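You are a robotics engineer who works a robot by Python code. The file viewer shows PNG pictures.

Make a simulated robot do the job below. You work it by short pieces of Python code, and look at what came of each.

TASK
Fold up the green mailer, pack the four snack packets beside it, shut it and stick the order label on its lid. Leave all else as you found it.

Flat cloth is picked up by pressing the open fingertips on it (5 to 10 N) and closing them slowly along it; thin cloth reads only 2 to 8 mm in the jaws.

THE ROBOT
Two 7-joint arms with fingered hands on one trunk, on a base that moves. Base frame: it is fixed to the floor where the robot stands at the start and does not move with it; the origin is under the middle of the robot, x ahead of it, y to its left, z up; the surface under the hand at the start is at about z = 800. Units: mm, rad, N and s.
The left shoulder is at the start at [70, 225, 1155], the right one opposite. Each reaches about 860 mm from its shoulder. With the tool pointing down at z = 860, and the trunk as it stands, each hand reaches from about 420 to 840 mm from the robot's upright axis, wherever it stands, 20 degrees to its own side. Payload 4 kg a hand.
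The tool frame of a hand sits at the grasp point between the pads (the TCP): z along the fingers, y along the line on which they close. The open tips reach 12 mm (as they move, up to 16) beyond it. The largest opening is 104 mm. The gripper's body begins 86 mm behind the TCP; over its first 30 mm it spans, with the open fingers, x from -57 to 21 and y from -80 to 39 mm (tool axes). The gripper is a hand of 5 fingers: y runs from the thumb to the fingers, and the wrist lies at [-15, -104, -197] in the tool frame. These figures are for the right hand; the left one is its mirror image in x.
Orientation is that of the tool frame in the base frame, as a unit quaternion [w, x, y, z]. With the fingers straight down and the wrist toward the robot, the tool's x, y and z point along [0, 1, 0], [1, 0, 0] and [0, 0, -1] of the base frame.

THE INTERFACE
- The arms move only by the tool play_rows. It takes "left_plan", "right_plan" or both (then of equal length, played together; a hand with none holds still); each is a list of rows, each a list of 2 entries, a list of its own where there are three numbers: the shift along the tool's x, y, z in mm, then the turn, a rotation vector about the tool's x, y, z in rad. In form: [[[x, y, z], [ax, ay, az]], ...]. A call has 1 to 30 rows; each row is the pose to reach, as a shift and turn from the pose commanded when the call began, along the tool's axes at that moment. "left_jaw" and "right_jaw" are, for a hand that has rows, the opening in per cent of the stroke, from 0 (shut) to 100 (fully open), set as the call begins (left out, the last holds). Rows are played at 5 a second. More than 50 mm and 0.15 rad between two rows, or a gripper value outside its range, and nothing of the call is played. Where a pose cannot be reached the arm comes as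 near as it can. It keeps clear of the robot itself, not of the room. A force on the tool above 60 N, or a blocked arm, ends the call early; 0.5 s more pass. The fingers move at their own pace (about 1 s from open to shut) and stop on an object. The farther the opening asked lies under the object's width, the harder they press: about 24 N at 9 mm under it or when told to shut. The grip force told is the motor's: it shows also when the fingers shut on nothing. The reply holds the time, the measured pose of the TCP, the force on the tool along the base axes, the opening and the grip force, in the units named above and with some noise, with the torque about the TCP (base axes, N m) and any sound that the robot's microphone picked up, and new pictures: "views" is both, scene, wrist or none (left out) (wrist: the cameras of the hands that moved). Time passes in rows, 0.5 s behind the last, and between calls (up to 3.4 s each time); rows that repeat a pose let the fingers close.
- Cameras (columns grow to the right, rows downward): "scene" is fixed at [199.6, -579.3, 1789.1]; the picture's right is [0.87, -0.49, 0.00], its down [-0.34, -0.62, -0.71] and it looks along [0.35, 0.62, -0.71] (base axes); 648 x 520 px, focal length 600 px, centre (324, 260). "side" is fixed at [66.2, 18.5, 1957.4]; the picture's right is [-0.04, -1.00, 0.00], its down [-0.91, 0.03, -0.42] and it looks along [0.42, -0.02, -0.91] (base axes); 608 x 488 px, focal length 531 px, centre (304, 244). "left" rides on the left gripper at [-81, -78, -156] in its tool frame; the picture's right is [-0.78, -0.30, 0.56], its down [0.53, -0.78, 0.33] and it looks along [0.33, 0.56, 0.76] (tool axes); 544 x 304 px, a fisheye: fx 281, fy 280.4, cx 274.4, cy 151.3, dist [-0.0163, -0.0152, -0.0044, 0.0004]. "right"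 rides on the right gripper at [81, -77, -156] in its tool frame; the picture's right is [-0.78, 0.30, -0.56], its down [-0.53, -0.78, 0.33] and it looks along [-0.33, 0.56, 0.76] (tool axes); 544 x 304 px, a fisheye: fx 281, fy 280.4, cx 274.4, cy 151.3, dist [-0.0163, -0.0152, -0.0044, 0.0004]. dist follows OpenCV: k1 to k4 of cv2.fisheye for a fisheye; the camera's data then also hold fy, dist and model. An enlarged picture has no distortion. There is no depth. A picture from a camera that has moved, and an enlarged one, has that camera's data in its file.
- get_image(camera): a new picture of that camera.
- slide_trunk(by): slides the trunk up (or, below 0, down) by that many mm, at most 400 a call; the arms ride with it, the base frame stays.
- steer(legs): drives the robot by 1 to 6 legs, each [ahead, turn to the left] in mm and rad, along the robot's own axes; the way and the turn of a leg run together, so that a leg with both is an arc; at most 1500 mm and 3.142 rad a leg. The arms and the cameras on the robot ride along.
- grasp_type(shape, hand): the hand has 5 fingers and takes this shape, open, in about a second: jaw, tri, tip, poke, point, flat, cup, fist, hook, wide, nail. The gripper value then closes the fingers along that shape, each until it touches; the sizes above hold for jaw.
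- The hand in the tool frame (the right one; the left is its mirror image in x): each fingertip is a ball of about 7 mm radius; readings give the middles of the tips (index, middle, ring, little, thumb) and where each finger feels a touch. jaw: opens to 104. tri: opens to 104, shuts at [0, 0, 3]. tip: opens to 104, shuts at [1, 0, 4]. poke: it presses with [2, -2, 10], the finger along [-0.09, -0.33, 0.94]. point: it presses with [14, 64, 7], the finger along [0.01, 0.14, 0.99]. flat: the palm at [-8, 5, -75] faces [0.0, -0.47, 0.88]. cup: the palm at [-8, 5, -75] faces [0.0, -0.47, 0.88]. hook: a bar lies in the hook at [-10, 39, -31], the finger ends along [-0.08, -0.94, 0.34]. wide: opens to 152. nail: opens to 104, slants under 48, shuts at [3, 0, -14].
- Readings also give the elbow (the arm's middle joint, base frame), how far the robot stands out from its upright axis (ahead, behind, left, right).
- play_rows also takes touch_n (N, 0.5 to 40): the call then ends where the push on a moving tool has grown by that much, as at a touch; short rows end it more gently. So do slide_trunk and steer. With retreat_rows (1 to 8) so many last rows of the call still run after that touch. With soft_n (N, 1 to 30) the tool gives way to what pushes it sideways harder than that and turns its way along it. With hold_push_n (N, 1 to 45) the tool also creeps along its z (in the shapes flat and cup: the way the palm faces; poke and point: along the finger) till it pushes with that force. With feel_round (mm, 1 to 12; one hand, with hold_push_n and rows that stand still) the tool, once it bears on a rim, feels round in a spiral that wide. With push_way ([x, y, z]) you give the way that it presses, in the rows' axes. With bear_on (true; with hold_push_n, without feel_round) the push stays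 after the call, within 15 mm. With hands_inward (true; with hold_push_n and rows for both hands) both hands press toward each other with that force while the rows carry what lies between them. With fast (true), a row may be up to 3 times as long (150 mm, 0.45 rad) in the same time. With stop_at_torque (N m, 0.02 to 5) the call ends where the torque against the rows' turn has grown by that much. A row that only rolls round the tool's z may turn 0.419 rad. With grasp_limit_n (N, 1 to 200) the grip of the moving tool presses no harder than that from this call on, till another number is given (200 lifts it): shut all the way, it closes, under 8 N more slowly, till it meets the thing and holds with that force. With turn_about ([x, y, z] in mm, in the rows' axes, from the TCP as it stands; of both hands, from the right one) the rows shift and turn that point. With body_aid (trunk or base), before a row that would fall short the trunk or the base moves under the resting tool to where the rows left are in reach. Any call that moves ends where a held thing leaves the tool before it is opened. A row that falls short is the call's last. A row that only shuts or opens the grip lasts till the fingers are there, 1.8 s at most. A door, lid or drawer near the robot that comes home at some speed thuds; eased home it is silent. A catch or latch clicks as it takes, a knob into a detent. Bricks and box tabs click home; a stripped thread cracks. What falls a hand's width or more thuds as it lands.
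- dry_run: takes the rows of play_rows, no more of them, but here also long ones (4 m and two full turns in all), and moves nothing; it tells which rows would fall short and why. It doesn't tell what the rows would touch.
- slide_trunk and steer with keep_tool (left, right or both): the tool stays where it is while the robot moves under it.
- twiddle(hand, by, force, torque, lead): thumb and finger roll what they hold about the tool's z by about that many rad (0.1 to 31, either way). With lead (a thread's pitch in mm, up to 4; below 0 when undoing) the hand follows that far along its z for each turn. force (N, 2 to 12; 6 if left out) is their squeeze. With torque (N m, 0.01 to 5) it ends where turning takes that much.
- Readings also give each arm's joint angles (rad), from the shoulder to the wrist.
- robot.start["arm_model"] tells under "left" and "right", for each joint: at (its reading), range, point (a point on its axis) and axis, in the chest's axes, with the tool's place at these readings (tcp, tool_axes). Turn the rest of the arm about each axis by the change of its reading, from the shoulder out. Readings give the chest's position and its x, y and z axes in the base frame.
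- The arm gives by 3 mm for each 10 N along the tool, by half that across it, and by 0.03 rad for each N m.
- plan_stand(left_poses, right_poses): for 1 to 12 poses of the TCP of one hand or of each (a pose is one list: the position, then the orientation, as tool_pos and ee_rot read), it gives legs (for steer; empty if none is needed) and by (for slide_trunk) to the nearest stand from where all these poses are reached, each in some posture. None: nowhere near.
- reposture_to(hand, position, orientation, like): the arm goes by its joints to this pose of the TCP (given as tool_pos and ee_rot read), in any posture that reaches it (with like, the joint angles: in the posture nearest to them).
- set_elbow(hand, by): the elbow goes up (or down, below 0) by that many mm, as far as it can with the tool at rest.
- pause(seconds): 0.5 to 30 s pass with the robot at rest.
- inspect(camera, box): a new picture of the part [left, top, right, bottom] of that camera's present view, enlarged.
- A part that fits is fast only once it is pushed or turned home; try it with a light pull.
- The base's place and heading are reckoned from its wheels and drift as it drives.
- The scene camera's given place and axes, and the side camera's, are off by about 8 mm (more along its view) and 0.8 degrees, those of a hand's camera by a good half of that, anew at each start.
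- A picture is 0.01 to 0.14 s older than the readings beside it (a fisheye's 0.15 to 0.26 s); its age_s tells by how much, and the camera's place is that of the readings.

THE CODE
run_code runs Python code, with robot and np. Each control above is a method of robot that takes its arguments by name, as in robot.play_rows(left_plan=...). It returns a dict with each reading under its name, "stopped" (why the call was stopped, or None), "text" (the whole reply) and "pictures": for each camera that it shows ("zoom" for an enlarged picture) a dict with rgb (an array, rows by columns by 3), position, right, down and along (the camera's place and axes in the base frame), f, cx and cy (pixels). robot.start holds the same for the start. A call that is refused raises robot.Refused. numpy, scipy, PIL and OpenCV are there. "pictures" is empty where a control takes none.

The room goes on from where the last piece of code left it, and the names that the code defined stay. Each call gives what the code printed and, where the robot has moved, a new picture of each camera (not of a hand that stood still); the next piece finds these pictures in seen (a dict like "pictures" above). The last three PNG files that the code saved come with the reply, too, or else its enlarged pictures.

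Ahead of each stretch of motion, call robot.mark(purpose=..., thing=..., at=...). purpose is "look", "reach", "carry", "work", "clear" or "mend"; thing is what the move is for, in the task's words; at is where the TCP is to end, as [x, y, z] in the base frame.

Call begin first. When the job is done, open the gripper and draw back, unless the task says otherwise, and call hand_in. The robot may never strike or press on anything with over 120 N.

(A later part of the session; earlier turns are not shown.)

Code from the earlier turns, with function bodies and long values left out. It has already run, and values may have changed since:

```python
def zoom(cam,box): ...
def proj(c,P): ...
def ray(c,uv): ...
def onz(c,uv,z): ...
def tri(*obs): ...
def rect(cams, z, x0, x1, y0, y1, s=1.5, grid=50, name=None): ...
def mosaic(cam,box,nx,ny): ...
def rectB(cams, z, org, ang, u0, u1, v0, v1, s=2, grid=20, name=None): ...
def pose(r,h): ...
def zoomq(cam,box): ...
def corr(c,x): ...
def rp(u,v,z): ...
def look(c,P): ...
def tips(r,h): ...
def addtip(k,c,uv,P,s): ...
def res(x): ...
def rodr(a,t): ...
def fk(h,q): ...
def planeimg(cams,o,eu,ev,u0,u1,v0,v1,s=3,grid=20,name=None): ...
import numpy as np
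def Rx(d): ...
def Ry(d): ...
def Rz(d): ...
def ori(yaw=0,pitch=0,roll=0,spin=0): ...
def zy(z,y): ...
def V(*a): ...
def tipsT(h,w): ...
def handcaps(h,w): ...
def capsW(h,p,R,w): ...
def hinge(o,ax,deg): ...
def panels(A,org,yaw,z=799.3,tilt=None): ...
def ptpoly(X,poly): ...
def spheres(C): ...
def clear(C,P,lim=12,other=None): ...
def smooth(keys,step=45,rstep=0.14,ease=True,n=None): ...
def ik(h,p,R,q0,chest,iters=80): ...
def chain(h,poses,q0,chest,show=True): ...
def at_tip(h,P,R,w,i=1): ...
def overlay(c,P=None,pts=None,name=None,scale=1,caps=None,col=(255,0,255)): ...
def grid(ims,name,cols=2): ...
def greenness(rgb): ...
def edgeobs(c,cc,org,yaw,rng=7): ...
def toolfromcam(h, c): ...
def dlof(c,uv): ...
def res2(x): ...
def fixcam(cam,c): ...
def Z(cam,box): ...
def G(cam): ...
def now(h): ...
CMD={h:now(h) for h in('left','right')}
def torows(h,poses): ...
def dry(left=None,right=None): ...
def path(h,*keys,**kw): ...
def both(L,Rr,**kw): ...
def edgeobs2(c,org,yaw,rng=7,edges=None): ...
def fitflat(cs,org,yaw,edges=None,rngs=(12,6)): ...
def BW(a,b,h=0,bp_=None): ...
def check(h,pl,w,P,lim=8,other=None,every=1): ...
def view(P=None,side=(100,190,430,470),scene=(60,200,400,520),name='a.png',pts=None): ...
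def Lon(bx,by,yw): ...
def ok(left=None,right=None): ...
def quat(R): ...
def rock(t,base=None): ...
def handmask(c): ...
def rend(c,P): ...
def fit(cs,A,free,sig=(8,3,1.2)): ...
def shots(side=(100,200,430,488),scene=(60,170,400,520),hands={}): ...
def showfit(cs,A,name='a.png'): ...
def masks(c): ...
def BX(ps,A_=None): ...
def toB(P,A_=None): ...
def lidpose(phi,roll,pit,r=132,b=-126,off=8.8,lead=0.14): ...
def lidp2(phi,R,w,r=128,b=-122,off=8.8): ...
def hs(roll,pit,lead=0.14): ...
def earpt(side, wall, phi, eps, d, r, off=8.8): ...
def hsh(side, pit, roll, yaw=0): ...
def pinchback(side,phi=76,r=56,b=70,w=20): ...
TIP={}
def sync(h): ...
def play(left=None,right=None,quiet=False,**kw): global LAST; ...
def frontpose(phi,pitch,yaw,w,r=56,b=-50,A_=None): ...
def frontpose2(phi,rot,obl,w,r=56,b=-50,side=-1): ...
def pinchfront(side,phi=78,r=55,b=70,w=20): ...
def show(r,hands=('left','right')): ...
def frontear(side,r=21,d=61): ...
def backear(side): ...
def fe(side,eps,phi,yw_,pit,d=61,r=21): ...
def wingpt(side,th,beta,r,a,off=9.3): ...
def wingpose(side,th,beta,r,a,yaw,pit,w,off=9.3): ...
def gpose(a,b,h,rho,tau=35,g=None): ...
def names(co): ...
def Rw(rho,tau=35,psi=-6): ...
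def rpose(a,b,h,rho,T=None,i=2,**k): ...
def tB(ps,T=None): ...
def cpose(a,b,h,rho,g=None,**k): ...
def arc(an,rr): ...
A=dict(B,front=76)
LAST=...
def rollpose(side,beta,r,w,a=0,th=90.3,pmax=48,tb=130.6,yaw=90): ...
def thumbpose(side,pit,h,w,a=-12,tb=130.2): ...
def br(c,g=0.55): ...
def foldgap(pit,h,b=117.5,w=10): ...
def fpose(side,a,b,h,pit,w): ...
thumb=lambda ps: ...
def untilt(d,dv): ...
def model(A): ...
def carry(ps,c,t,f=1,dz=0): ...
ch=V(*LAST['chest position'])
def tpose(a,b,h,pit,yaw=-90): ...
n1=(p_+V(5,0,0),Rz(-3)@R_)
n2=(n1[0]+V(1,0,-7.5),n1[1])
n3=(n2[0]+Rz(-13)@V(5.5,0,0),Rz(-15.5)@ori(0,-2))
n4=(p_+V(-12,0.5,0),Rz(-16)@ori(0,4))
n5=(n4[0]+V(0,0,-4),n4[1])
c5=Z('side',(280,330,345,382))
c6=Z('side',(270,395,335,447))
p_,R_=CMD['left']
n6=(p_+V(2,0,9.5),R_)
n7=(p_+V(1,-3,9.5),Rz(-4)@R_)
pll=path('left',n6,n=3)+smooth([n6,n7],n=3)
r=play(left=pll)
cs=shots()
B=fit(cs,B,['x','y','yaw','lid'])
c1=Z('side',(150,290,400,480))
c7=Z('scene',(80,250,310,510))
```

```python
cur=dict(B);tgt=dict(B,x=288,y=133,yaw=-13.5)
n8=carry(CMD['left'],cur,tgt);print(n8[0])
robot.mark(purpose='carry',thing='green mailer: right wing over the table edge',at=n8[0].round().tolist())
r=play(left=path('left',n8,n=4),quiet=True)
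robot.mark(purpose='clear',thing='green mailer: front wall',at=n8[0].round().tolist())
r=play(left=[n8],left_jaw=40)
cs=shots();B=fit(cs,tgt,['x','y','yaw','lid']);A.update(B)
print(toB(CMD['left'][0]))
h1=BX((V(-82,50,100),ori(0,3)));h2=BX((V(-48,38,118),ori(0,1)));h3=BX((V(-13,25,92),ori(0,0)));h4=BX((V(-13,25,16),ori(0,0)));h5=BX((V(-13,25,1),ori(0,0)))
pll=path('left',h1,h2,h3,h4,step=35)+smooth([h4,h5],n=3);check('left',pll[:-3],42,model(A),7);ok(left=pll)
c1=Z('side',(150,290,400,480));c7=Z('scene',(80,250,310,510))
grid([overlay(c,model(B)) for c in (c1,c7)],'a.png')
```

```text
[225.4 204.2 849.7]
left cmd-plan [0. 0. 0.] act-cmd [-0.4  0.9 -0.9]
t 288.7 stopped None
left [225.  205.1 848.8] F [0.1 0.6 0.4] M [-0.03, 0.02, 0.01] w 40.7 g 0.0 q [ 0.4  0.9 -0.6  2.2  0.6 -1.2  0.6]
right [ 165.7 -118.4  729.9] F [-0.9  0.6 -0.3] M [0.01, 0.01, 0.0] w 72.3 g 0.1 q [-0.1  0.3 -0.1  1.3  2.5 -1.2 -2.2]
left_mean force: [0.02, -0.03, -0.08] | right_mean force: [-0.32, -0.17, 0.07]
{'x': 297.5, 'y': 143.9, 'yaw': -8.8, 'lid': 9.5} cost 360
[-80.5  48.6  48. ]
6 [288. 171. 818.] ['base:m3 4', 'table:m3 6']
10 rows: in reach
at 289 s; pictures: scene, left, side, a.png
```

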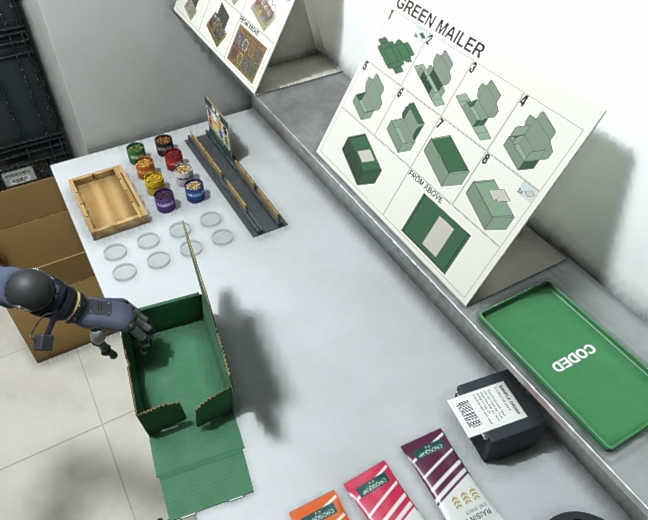

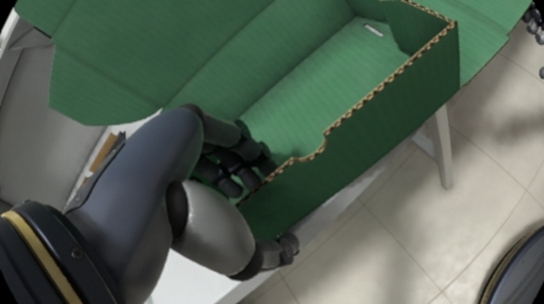

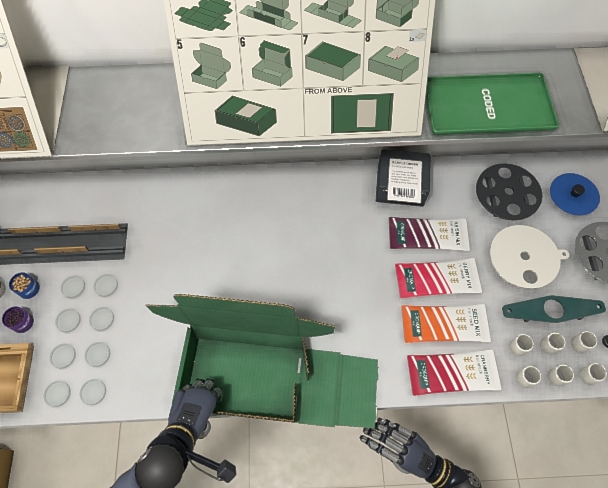

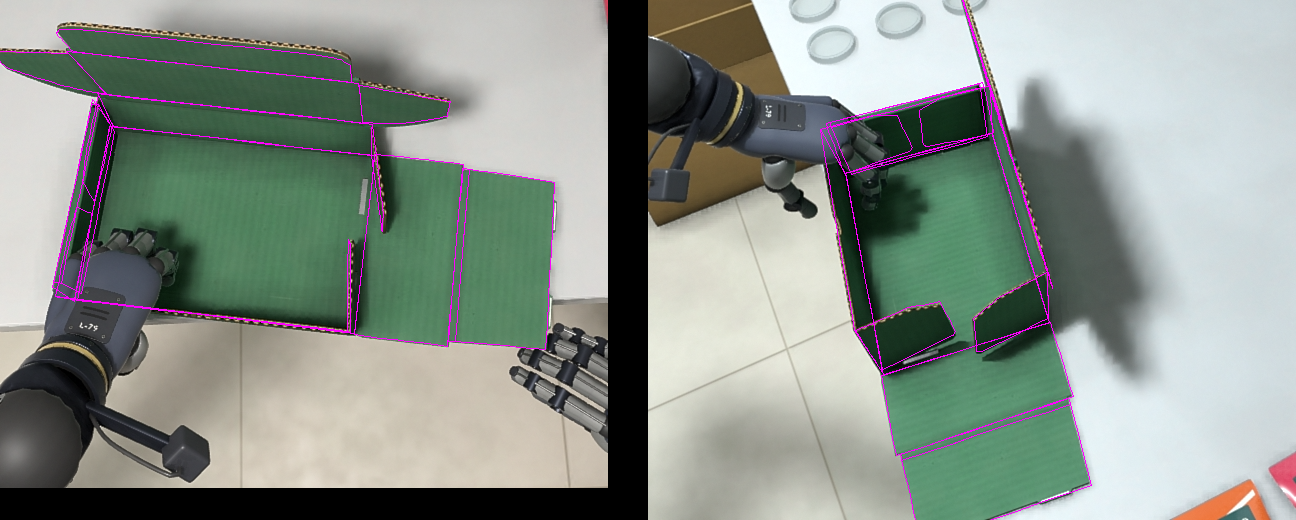

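```python
WK=((0,-57,50,74),(14,-52,58,72),(32,-46,70,68),(50,-38,80,64),(70,-18,86,60),(87,0,90,56))
wk=[wingpose(-1,th,0,54,a,yw,pt_,70) for th,a,yw,pt_ in WK]
wpre=(wk[0][0]+V(0,0,-21),wk[0][1])
for (th,*_),k in zip(((0,),)+WK,[wpre]+wk):
    T=k[0]+tipsT('right',70)@k[1].T
    print(th,toB(T)[:4].round().tolist(),'x',T[:,0].round(),clear(capsW('right',*k,70),model(dict(A,outR=th,inR=0)),9))
q=chain('right',[(str(i),k) for i,k in enumerate([wpre]+wk)],V(*LAST['right_joint angles']),ch)
print(CMD['right'][0],wpre[0])
```

```text
0 [[-70.0, -250.0, -32.0], [-57.0, -261.0, -32.0], [-47.0, -274.0, -30.0], [-46.0, -296.0, -27.0]] x [190. 201. 210. 207. 176.] ['inR:m2 5']
0 [[-70.0, -250.0, -11.0], [-57.0, -261.0, -11.0], [-47.0, -274.0, -9.0], [-46.0, -296.0, -6.0]] x [190. 201. 210. 207. 176.] ['inR:m2 -9', 'table:r3 9']
14 [[-67.0, -251.0, 23.0], [-52.0, -259.0, 23.0], [-40.0, -271.0, 25.0], [-36.0, -293.0, 29.0]] x [193. 207. 217. 218. 180.] ['inR:m2 -8']
32 [[-62.0, -241.0, 64.0], [-46.0, -246.0, 64.0], [-31.0, -255.0, 66.0], [-23.0, -275.0, 71.0]] x [199. 215. 228. 233. 189.] ['inR:m2 -0']
50 [[-55.0, -217.0, 100.0], [-38.0, -219.0, 100.0], [-22.0, -225.0, 102.0], [-10.0, -243.0, 108.0]] x [210. 226. 241. 250. 204.] ['inR:i3 1']
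70 [[-35.0, -177.0, 128.0], [-18.0, -178.0, 128.0], [-2.0, -182.0, 131.0], [12.0, -198.0, 138.0]] x [236. 253. 268. 279. 232.] ['inR:i3 1']
87 [[-17.0, -138.0, 139.0], [0.0, -138.0, 139.0], [17.0, -140.0, 142.0], [32.0, -155.0, 150.0]] x [260. 277. 293. 305. 258.] ['inR:m3 1']
0          err    0 0.00 margin j2 0.27 q [-0.2 -0.1  0.3  1.4  2.1 -1.2 -2.2] elb [-237. -190.  829.] wr [  28. -262.  684.]
1          err    0 0.00 margin j2 0.28 q [-0.2 -0.1  0.2  1.5  2.1 -1.2 -2.2] elb [-247. -192.  831.] wr [  28. -262.  705.]
2          err    0 0.00 margin j2 0.38 q [-0.2 -0.   0.2  1.6  2.  -1.2 -1.9] elb [-238. -223.  828.] wr [  55. -286.  747.]
3          err    0 0.00 margin j2 0.51 q [-0.1  0.1  0.1  1.7  2.  -1.2 -1.7] elb [-206. -266.  826.] wr [ 102. -306.  805.]
4          err    0 0.00 margin j2 0.61 q [ 0.   0.2  0.   1.7  1.9 -1.2 -1.5] elb [-158. -296.  832.] wr [ 151. -300.  858.]
5          err    0 0.00 margin j2 0.65 q [ 0.2  0.2 -0.1  1.7  1.9 -1.2 -1.3] elb [-101. -306.  844.] wr [ 202. -272.  903.]
6          err    0 0.00 margin j2 0.65 q [ 0.4  0.3 -0.2  1.6  1.8 -1.2 -1.3] elb [ -53. -304.  861.] wr [ 243. -238.  932.]
[ 166.1 -118.4  730.5] [ 182.6 -106.7  730.1]
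at 289 s; pictures: none, as the robot has not moved
```

```python
plr=[CMD['right']]*4+path('right',wpre,n=6);check('right',plr,70,model(A),4)
assert ok(pll,plr)
robot.mark(purpose='reach',thing='green mailer: base and right wing',at=BX((V(-13,25,13),np.eye(3)))[0].round().tolist())
r=play(pll,plr,left_jaw=52)
cs=shots();B=fit(cs,dict(A),['x','y','yaw','lid'])
c1=Z('side',(150,290,400,480));c7=Z('scene',(80,250,310,510));c3=Z('right',(200,60,400,220))
grid([overlay(c,model(B)) for c in (c1,c7,c3)],'a.png')
```

```text
10 rows: in reach
left cmd-plan [0. 0. 0.] act-cmd [-0.5 -2.  11.2]
right cmd-plan [0. 0. 0.] act-cmd [-1.5 -2.   0.5]
t 291.3 stopped None
left [288.  168.6 813.9] F [-0.7 -0.4 21.5] M [-0.01, 0.47, -0.04] w 54.2 g 0.1 q [ 0.6  0.7 -0.7  1.9  0.5 -1.3  0.7]
right [ 181.1 -108.7  730.6] F [ 0.3 -0.1  0.7] M [0.04, 0.0, -0.01] w 72.3 g 0.1 q [-0.2  0.1 -0.   1.4  2.5 -1.1 -2.4]
left_touch: [[-9.1, 35.1, 11.9], [9.4, 32.3, 12.6], -, -, [-3.9, -39.2, 11.8]]
{'x': 297.5, 'y': 143.9, 'yaw': -8.8, 'lid': 9.5} cost 346
at 291 s; pictures: scene, right, left, side, a.png
```

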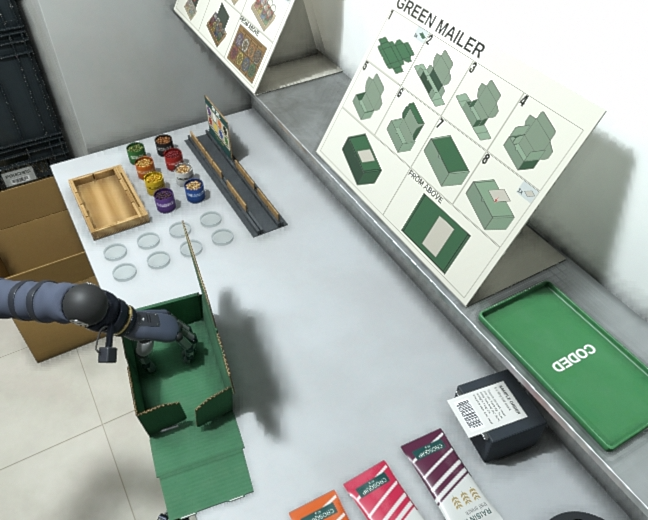

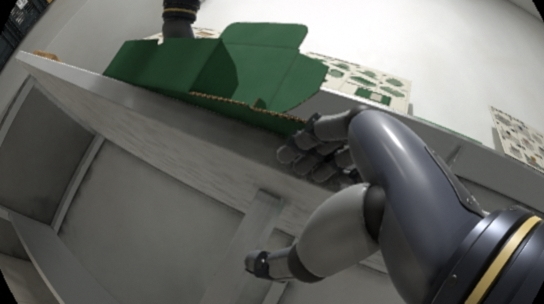

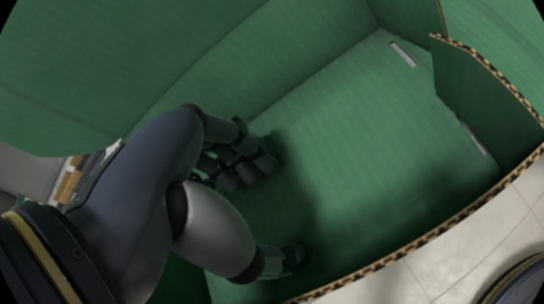

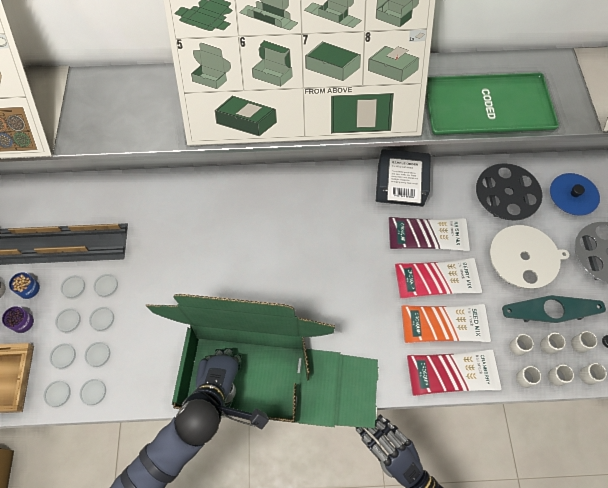

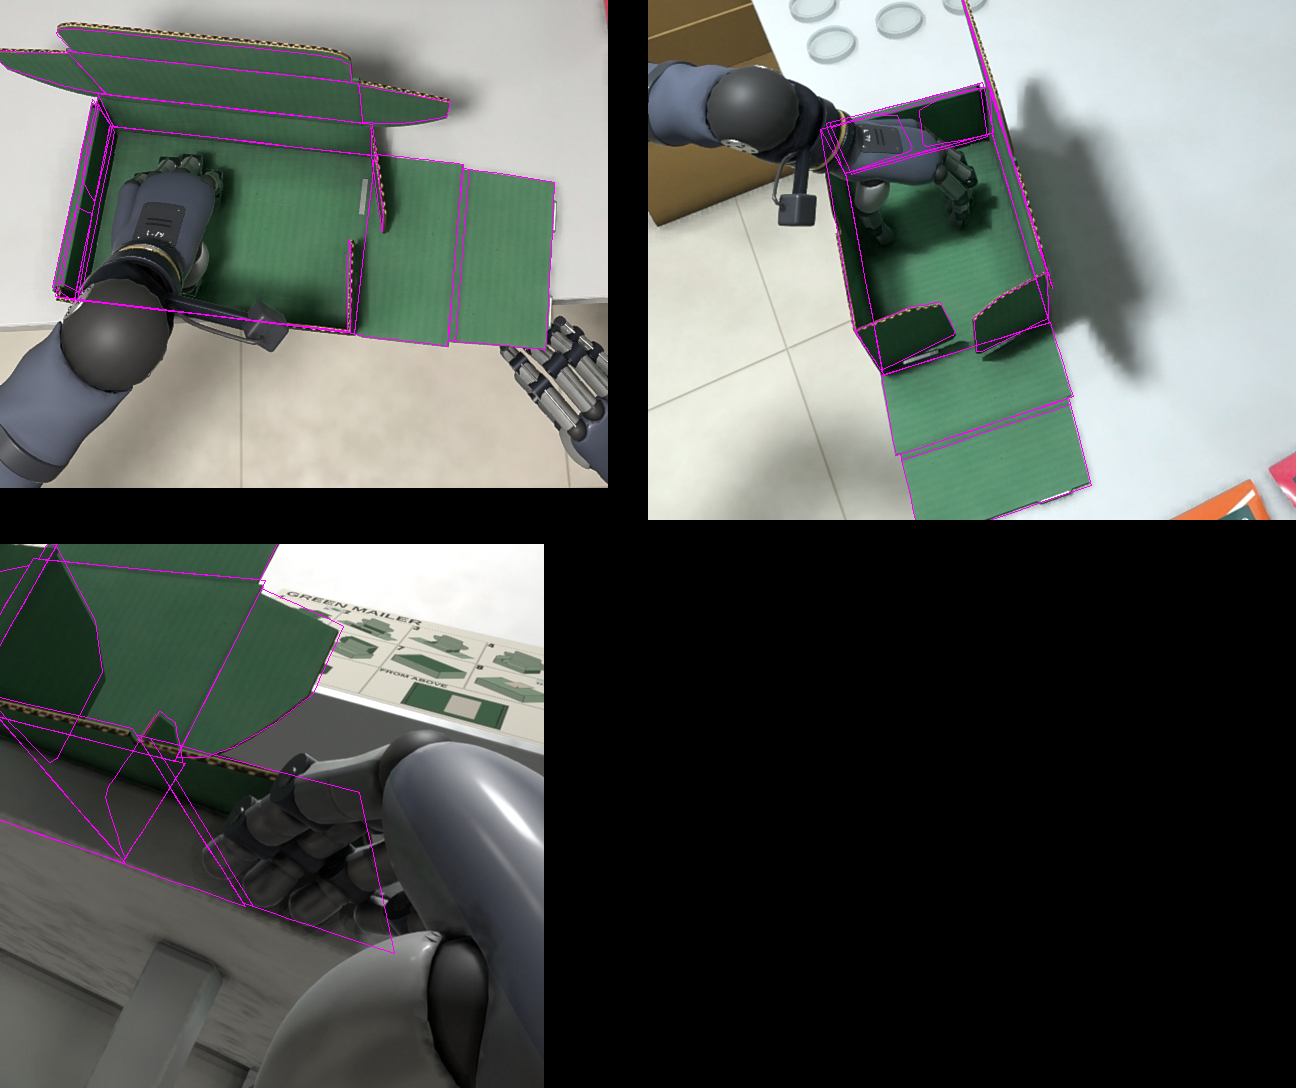

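```python
plr=path('right',*wk,n=18);assert ok(right=plr)
robot.mark(purpose='work',thing='green mailer: right side wall up',at=wk[-1][0].round().tolist())
r=play(right=plr)
print(toB(tips(r,'right')))
cs=shots();B=fit(cs,dict(A,outR=87,inR=0,ebR=88),['x','y','yaw','lid','outR'])
c1=Z('side',(230,310,380,460));c7=Z('scene',(110,300,310,470));c3=Z('left',(330,0,544,180))
grid([overlay(c,model(B)) for c in (c1,c7,c3)],'a.png')
```

```text
18 rows: in reach
right cmd-plan [0. 0. 0.] act-cmd [ 0.9  0.4 -0.5]
t 296.2 stopped None
left [288.4 168.5 814.1] F [-0.3 -0.5 20.1] M [0.03, 0.36, -0.06] w 54.8 g 0.0 q [ 0.6  0.7 -0.7  1.9  0.5 -1.3  0.7]
right [262.4 -16.4 907.4] F [-0.1  0.6  1.2] M [0.05, 0.01, 0.05] w 73.7 g 0.0 q [ 0.5  0.5 -0.6  1.6  2.2 -0.9 -1.4]
left_touch: [[-9.8, 36.0, 12.5], [9.1, 33.9, 11.2], -, -, [-4.5, -40.0, 12.3]] | right_touch: [[10.5, 47.1, 11.8], -, -, -, -]
[[ -16.2 -136.6  138.6]
 [   1.1 -136.2  138.8]
 [  16.9 -138.9  141.2]
 [  32.7 -149.9  148.8]
 [  -9.7 -184.9   67.5]]
{'x': 297.7, 'y': 141.9, 'yaw': -8.4, 'lid': 9.7, 'outR': 86.8} cost 313
at 296 s; pictures: scene, right, side, a.png
```

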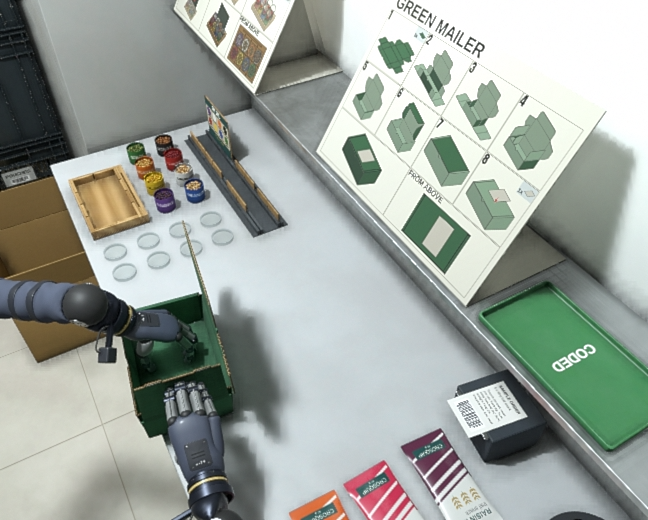

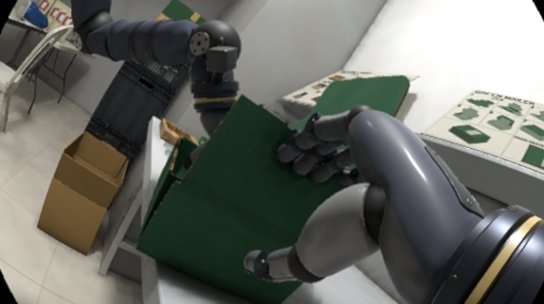

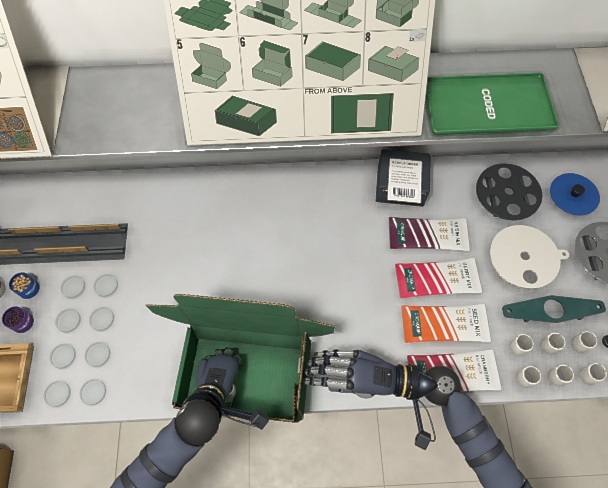

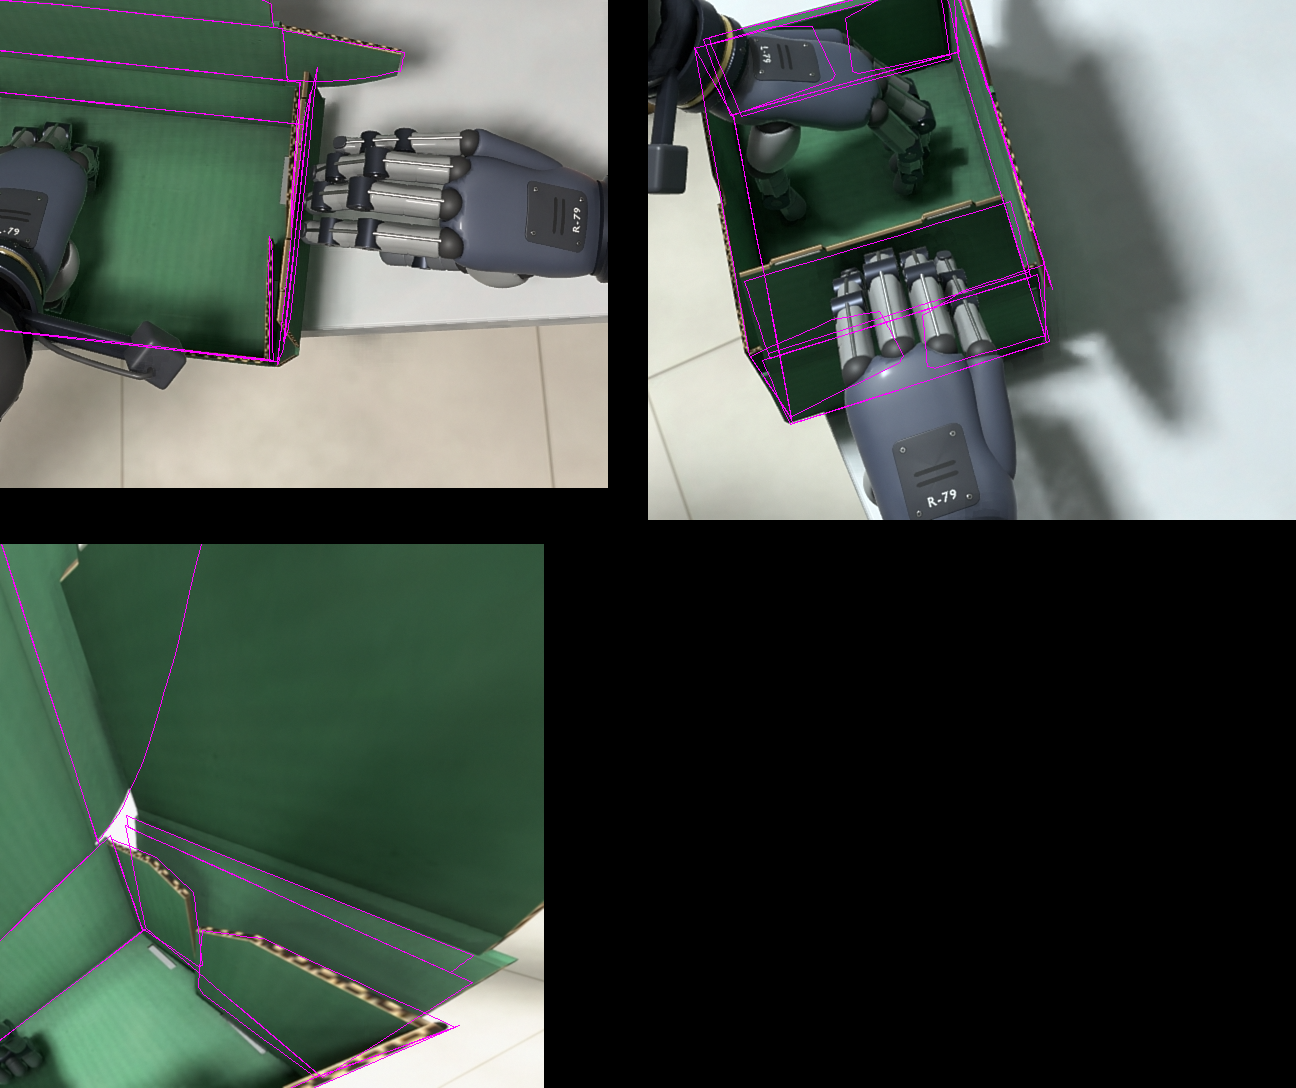

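```python
A.update(outR=82,inR=14,ebR=85)
keys=[wingpose(-1,90.5,20,47,0,90,52,52),rollpose(-1,40,39,45,th=90.5),rollpose(-1,60,37,45,th=90.5),rollpose(-1,84,36,45,th=90)]
plr=path('right',*keys,n=14);assert ok(right=plr)
Lc_=capsW('left',*pose(LAST,'left'),54)
for k,be in zip(keys,(20,40,60,84)): check('right',[k],45,model(dict(A,outR=90.5,inR=be)),6,Lc_);print('   L',clear(Lc_,{'inR':model(dict(A,outR=90.5,inR=be))['inR']},15))
robot.mark(purpose='work',thing='green mailer: right inner wall',at=keys[-1][0].round().tolist())
r=play(right=plr,right_jaw=43)
print(toB(tips(r,'right')))
B=dict(A,outR=90.5,inR=82,ebR=90)
c1=Z('side',(230,310,380,460));c7=Z('scene',(110,300,310,470));c3=Z('left',(330,0,544,180));c4=Z('right',(130,150,330,304))
grid([br(c,0.6) for c in (c1,c7,c3,c4)],'a.png')
```

```text
beta 40 pit 48.0 mid [   0. -100.  121.] thumb [ -11.  -140.7   77.7]
beta 60 pit 47.5 mid [ -0. -90. 111.] thumb [ -11.  -130.7   68.2]
beta 84 pit 36.5 mid [  0. -82.  97.] thumb [ -11.  -130.7   62.9]
14 rows: in reach
0 [266.  12. 911.] ['inR:m3 2']
   L ['table:m3 3']
0 [268.  24. 903.] ['inR:m3 1']
   L ['table:m3 3']
0 [269.  34. 894.] ['outR:t3 2', 'inR:m3 1']
   L ['table:m3 3']
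0 [270.  39. 884.] ['outR:t3 2', 'inR:m3 2']
   L ['table:m3 3']
right cmd-plan [0. 0. 0.] act-cmd [ 0.4 -0.2 -0.2]
t 299.5 stopped None
left [288.2 169.4 813.8] F [-1.2 -0.2 20.2] M [0.04, 0.41, -0.05] w 53.8 g 0.1 q [ 0.6  0.7 -0.7  1.9  0.5 -1.3  0.7]
right [270.5  38.4 884.1] F [-0.2  1.1  2.6] M [0.12, -0.05, 0.02] w 44.4 g 0.1 q [ 0.8  0.5 -0.9  1.6  1.8 -0.8 -1. ]
left_touch: [-, [10.1, 32.7, 12.6], -, -, [-3.5, -38.8, 11.9]] | right_touch: [-, [-8.8, 27.4, 11.9], -, -, -]
[[ -16.9  -82.4   97.2]
 [  -0.3  -83.2   97.1]
 [  16.   -83.3  100.6]
 [  32.   -90.   111.1]
 [ -10.7 -130.2   61.9]]
at 299 s; pictures: scene, right, side, a.png
```

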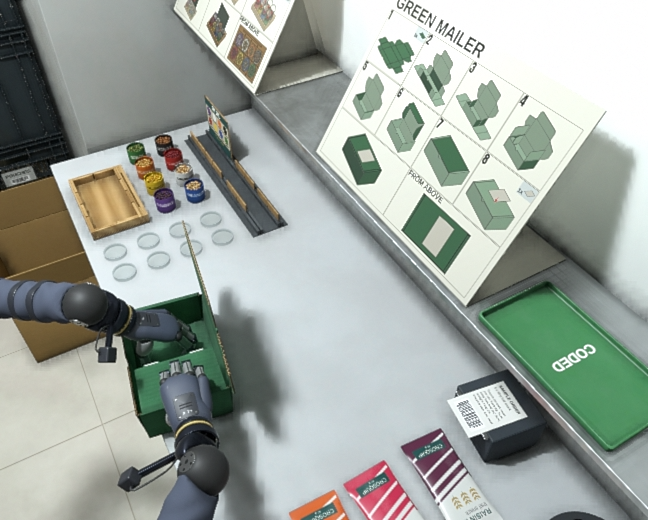

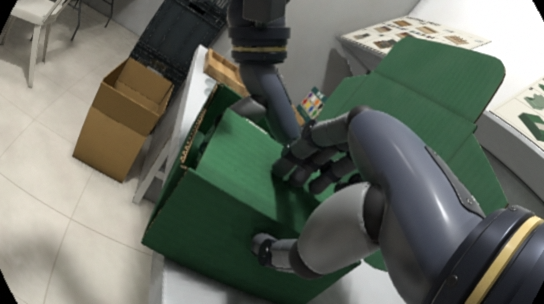

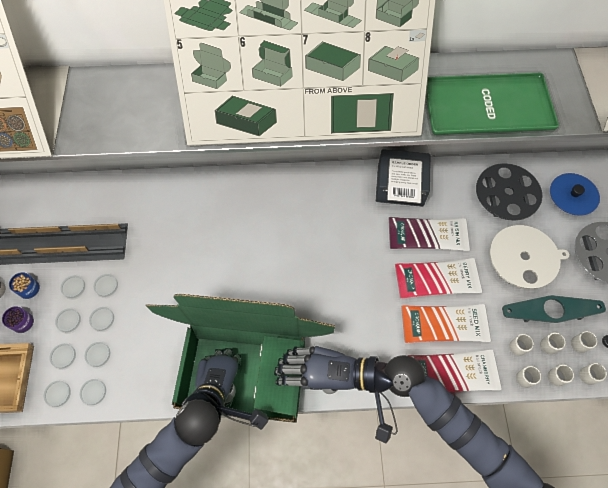

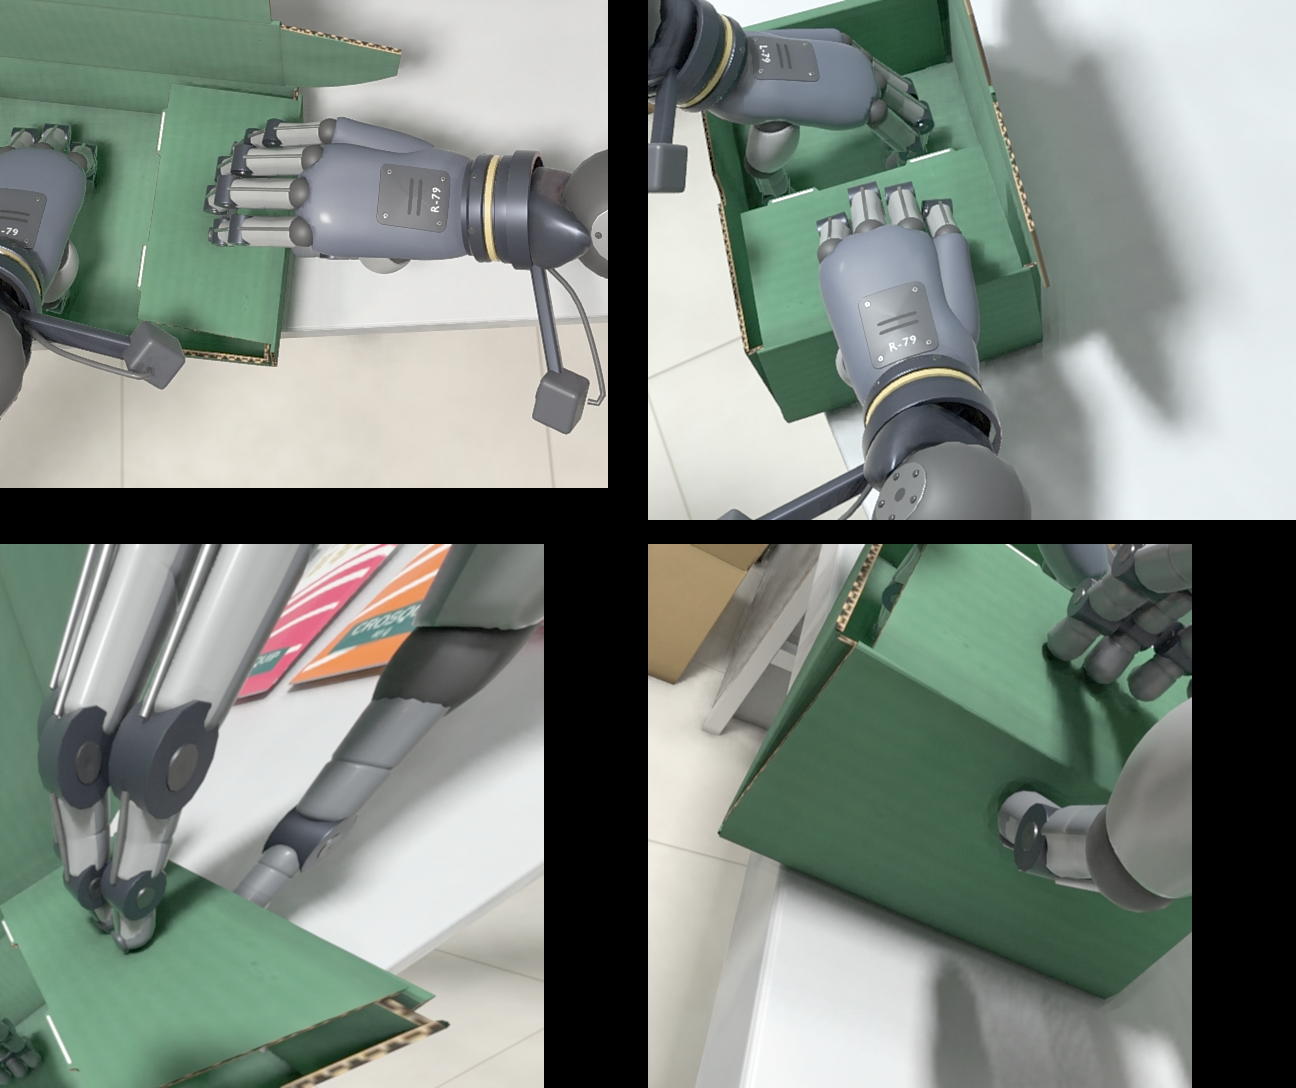

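```python
k104=rollpose(-1,104,36,45,th=90)
ks=[thumbpose(-1,27,52,36),thumbpose(-1,22,42,31),thumbpose(-1,12,26,31,tb=130.5),thumbpose(-1,3,14,31,tb=131)]
for k,be in ks: check('right',[k],31,model(dict(A,outR=90,inR=be)),7,Lc_)
pl1=path('right',k104,n=3,ease=False);pl2=smooth([k104]+[k for k,_ in ks],n=11)
assert ok(right=pl1+pl2)
robot.mark(purpose='work',thing='green mailer: right inner wall',at=ks[-1][0][0].round().tolist())
r=play(right=pl1+pl2,right_jaw=30)
print(toB(tips(r,'right')),r['right_fingertips'])
c1=Z('side',(230,310,380,460));c7=Z('scene',(110,300,310,470));c3=Z('left',(330,0,544,180));c4=Z('right',(130,150,330,304))
grid([br(c,0.6) for c in (c1,c7,c3,c4)],'a.png')
```

```text
beta 104 pit 31.0 mid [  0. -79.  84.] thumb [ -11.  -130.6   54.2]
pit 27 mid [ -1. -85.  74.] beta,r (123, 30) tcp [ -12. -109.   66.]
pit 22 mid [ -1. -88.  58.] beta,r (145, 35) tcp [ -12. -110.   53.]
pit 12 mid [ -1. -86.  34.] beta,r (158, 54) tcp [ -12. -109.   33.]
pit 3 mid [ -1. -86.  15.] beta,r (163, 71) tcp [ -12. -108.   18.]
0 [269.  38. 868.] ['outR:t3 -2', 'inR:m3 -1']
0 [269.  37. 855.] ['outR:t3 1', 'inR:m3 1']
0 [269.  38. 835.] ['outR:t3 1', 'inR:m3 2']
0 [269.  39. 820.] ['base:m3 7', 'outR:t3 1', 'stripR:t1 5', 'inR:m3 1']
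14 rows: in reach
right cmd-plan [-0.  -0.4  3.9] act-cmd [ 2.6  1.6 -1.3]
t 302.8 stopped stopped in row 14 (right hand): the held thing left the tool; the commanded pose is now the measured one
left [291.  168.7 815.1] F [-0.5  0.4  2.2] M [0.02, -0.04, 0.0] w 52.4 g 0.1 q [ 0.6  0.7 -0.7  1.9  0.5 -1.3  0.7]
right [271.7  39.9 822.2] F [-0.1  1.7  0.4] M [0.01, 0.0, 0.04] w 30.8 g 0.1 q [ 1.   0.4 -1.2  1.5  1.4 -1.  -0.5]
left_touch: [-, [7.8, 32.3, 11.8], -, -, [-3.7, -36.4, 11.9]] | right_touch: [[5.6, 18.4, 6.5], [-11.1, 17.6, 6.2], -, -, -]
[[ -15.4  -82.5   19.7]
 [   1.5  -82.6   19.4]
 [  17.9  -82.9   22.7]
 [  33.5  -83.    34.7]
 [ -10.5 -129.8   15.9]] [[5.8, 24.1, 3.1], [-11.1, 23.9, 3.4], [-27.6, 23.9, 0.1], [-43.2, 25.0, -11.8], [0.9, -23.4, 2.4]]
at 303 s; pictures: scene, right, side, a.png
```

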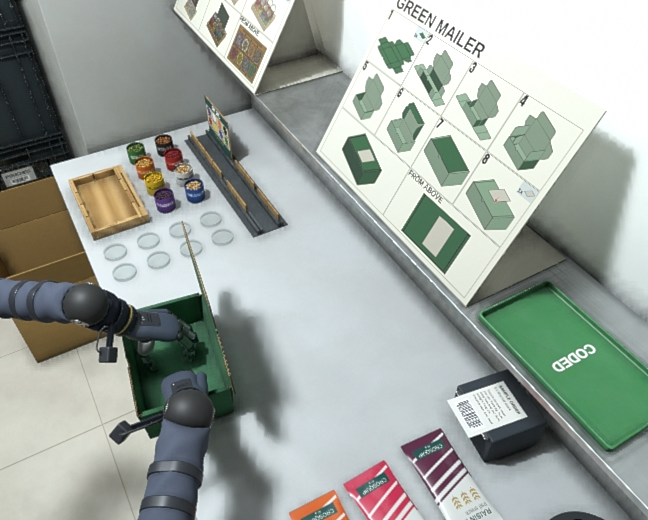

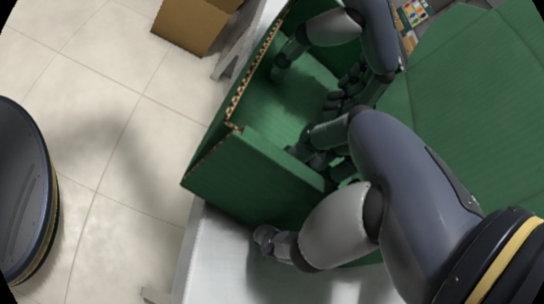

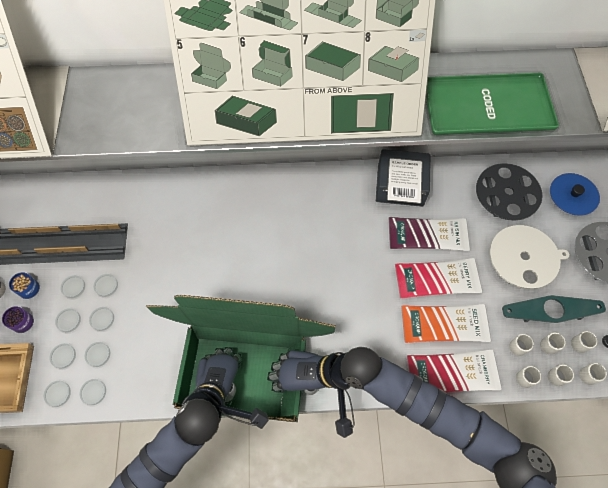

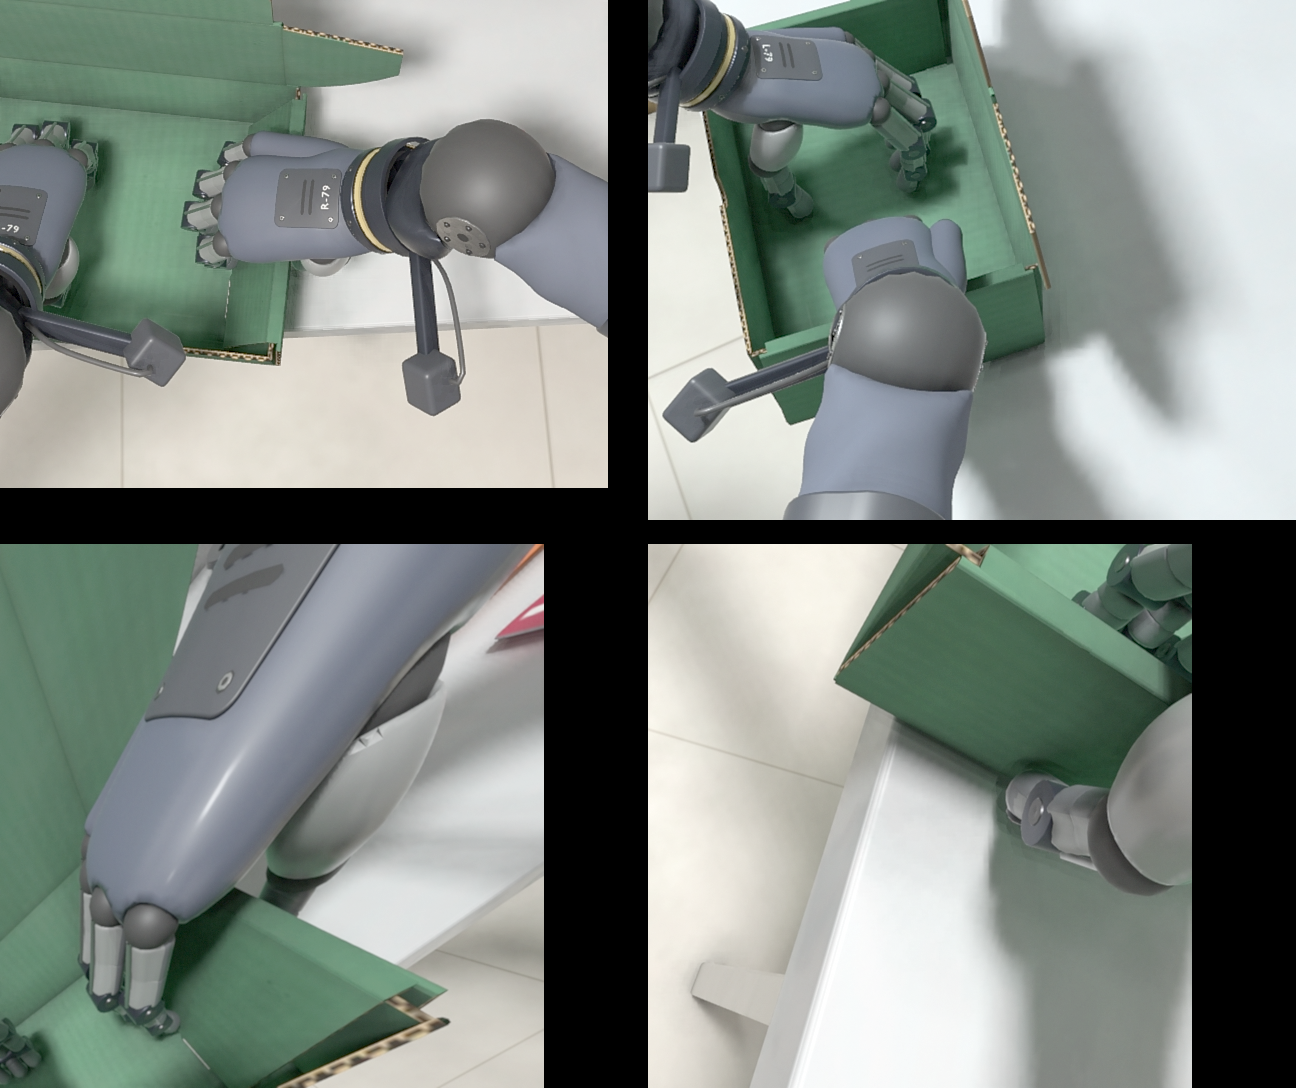

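```python
pL,RL=CMD['left'];hl=(pL+V(0,0,-10),RL)
k1=BX((V(-11,-113,16),ori(90,-4)));k2=BX((V(-11,-117.5,18),ori(90,11)))
plr=path('right',k1,n=3)+[k1]+smooth([k1,k2],n=8)+[k2]*2
assert ok([hl],plr)
robot.mark(purpose='work',thing='green mailer: right tabs into slots',at=k2[0].round().tolist())
r=play(path('left',hl,n=2),plr,right_jaw=0)
print(toB(tips(r,'right')),r['right_fingertips'])
c1=Z('side',(270,340,320,425));c3=Z('left',(370,20,470,150))
grid([br(c,0.6) for c in (c1,c3)],'a.png')
```

```text
14 rows: in reach
left cmd-plan [0. 0. 0.] act-cmd [ 2.2 -0.8 12.2]
right cmd-plan [0. 0. 0.] act-cmd [ 0.8 -2.  -1.9]
t 306.0 stopped None
left [292.6 168.4 815.4] F [ 1.2  2.5 21.6] M [0.08, 0.43, -0.2] w 54.5 g 0.2 q [ 0.6  0.6 -0.7  1.9  0.5 -1.3  0.7]
right [269.5  27.5 817.8] F [ 2.7 -2.8  0.2] M [-0.31, 0.09, 0.3] w 13.0 g 23.9 q [ 1.   0.4 -1.2  1.5  1.5 -0.9 -0.6]
left_mean force: [1.0, 2.49, 22.3] | left_touch: [-, [9.1, 32.3, 12.7], -, -, [-2.8, -40.8, 10.4]] | right_mean force: [2.01, -3.01, 0.15] | right_touch: [[5.0, 6.3, 1.7], [-10.8, 5.9, 1.0], [-27.1, 6.5, -2.1], [-49.1, 17.1, -59.8], [-0.9, -3.4, 1.8]]
[[ -15.4 -108.7   16.5]
 [   1.3 -107.3   15.8]
 [  16.4 -107.9   18.6]
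 [  33.1 -108.1   30.3]
 [  -9.6 -127.8   14. ]] [[5.4, 10.6, 1.5], [-11.3, 11.7, 2.4], [-26.4, 11.5, -0.5], [-43.1, 13.2, -12.1], [-0.2, -8.7, 0.6]]
at 306 s; pictures: scene, right, side, a.png
```

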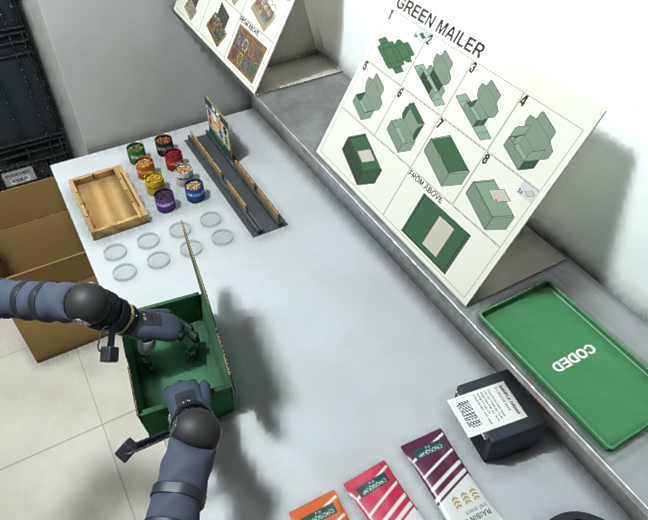

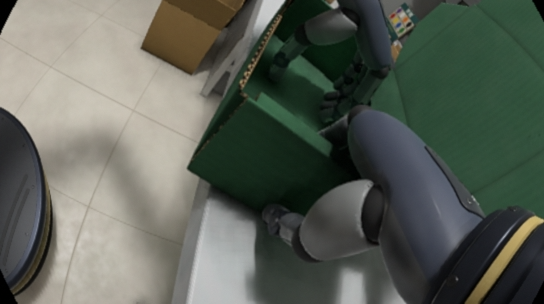

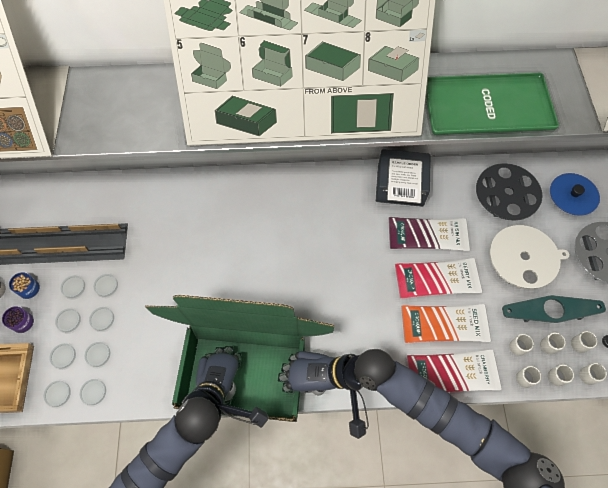

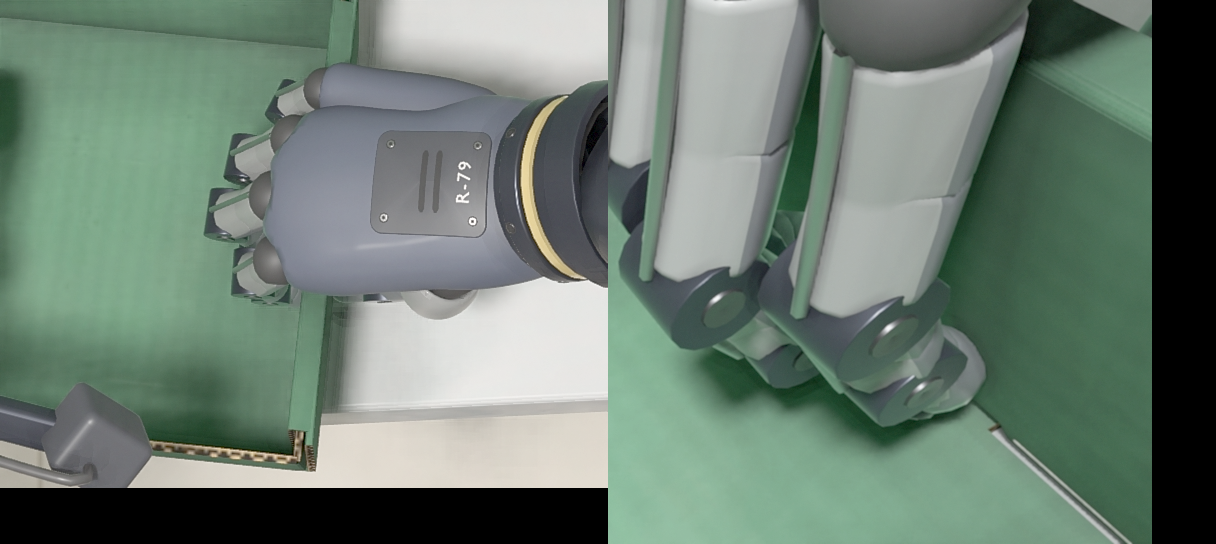

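```python
k3=BX((V(-11,-119,10),ori(90,-3)));k4=BX((V(-11,-117,18),ori(90,3)))
plr=path('right',k3,n=5)+[k3];assert ok(right=plr)
robot.mark(purpose='work',thing='green mailer: right tabs into slots',at=k3[0].round().tolist())
r=play(right=plr)
robot.mark(purpose='clear',thing='green mailer: right double wall',at=k4[0].round().tolist())
r=play(right=[CMD['right']]+path('right',k4,n=3),right_jaw=26)
keep=CMD['right'];sync('right');print(TIP['right']);CMD['right']=keep
c1=Z('side',(270,340,320,425));c3=Z('left',(400,60,480,140))
grid([br(c,0.6) for c in (c1,c3)],'a.png')
```

```text
6 rows: in reach
right cmd-plan [0. 0. 0.] act-cmd [0.9 1.3 6. ]
t 307.7 stopped None
left [292.3 169.1 814.6] F [ 1.   3.3 21.1] M [0.08, 0.62, -0.23] w 54.2 g 0.0 q [ 0.6  0.6 -0.7  1.9  0.5 -1.3  0.7]
right [269.4  29.3 817.7] F [ 0.7 -3.4 11.2] M [-0.01, 0.0, 0.1] w 14.0 g 24.4 q [ 1.1  0.4 -1.3  1.5  1.3 -1.1 -0.4]
left_touch: [-, [8.7, 34.3, 12.5], -, -, [-4.2, -39.5, 12.1]] | right_touch: [[5.9, 5.9, 2.5], [-11.0, 6.5, 1.0], [-27.3, 5.9, -1.0], [-43.2, 6.7, -12.3], [0.7, -3.4, 1.4]]
right cmd-plan [0. 0. 0.] act-cmd [-0.2  0.5 -0.9]
t 310.7 stopped None
left [291.7 169.1 815.2] F [ 0.1  3.6 22. ] M [0.08, 0.44, -0.18] w 54.1 g 0.1 q [ 0.6  0.6 -0.7  1.9  0.5 -1.3  0.7]
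right [268.6  30.5 818.8] F [ 0.  -0.1 -0.3] M [0.0, 0.03, 0.01] w 28.6 g 0.1 q [ 1.   0.4 -1.2  1.5  1.4 -1.  -0.5]
left_touch: [-, [8.6, 33.2, 12.4], -, -, [-4.6, -38.8, 11.3]]
[[  6.1  21.1   3.6]
 [-11.1  20.7   2.6]
 [-27.3  21.4  -0.4]
 [-42.2  23.3 -12.3]
 [ -0.5 -21.5   3.4]]
at 311 s; pictures: scene, right, side, a.png
```

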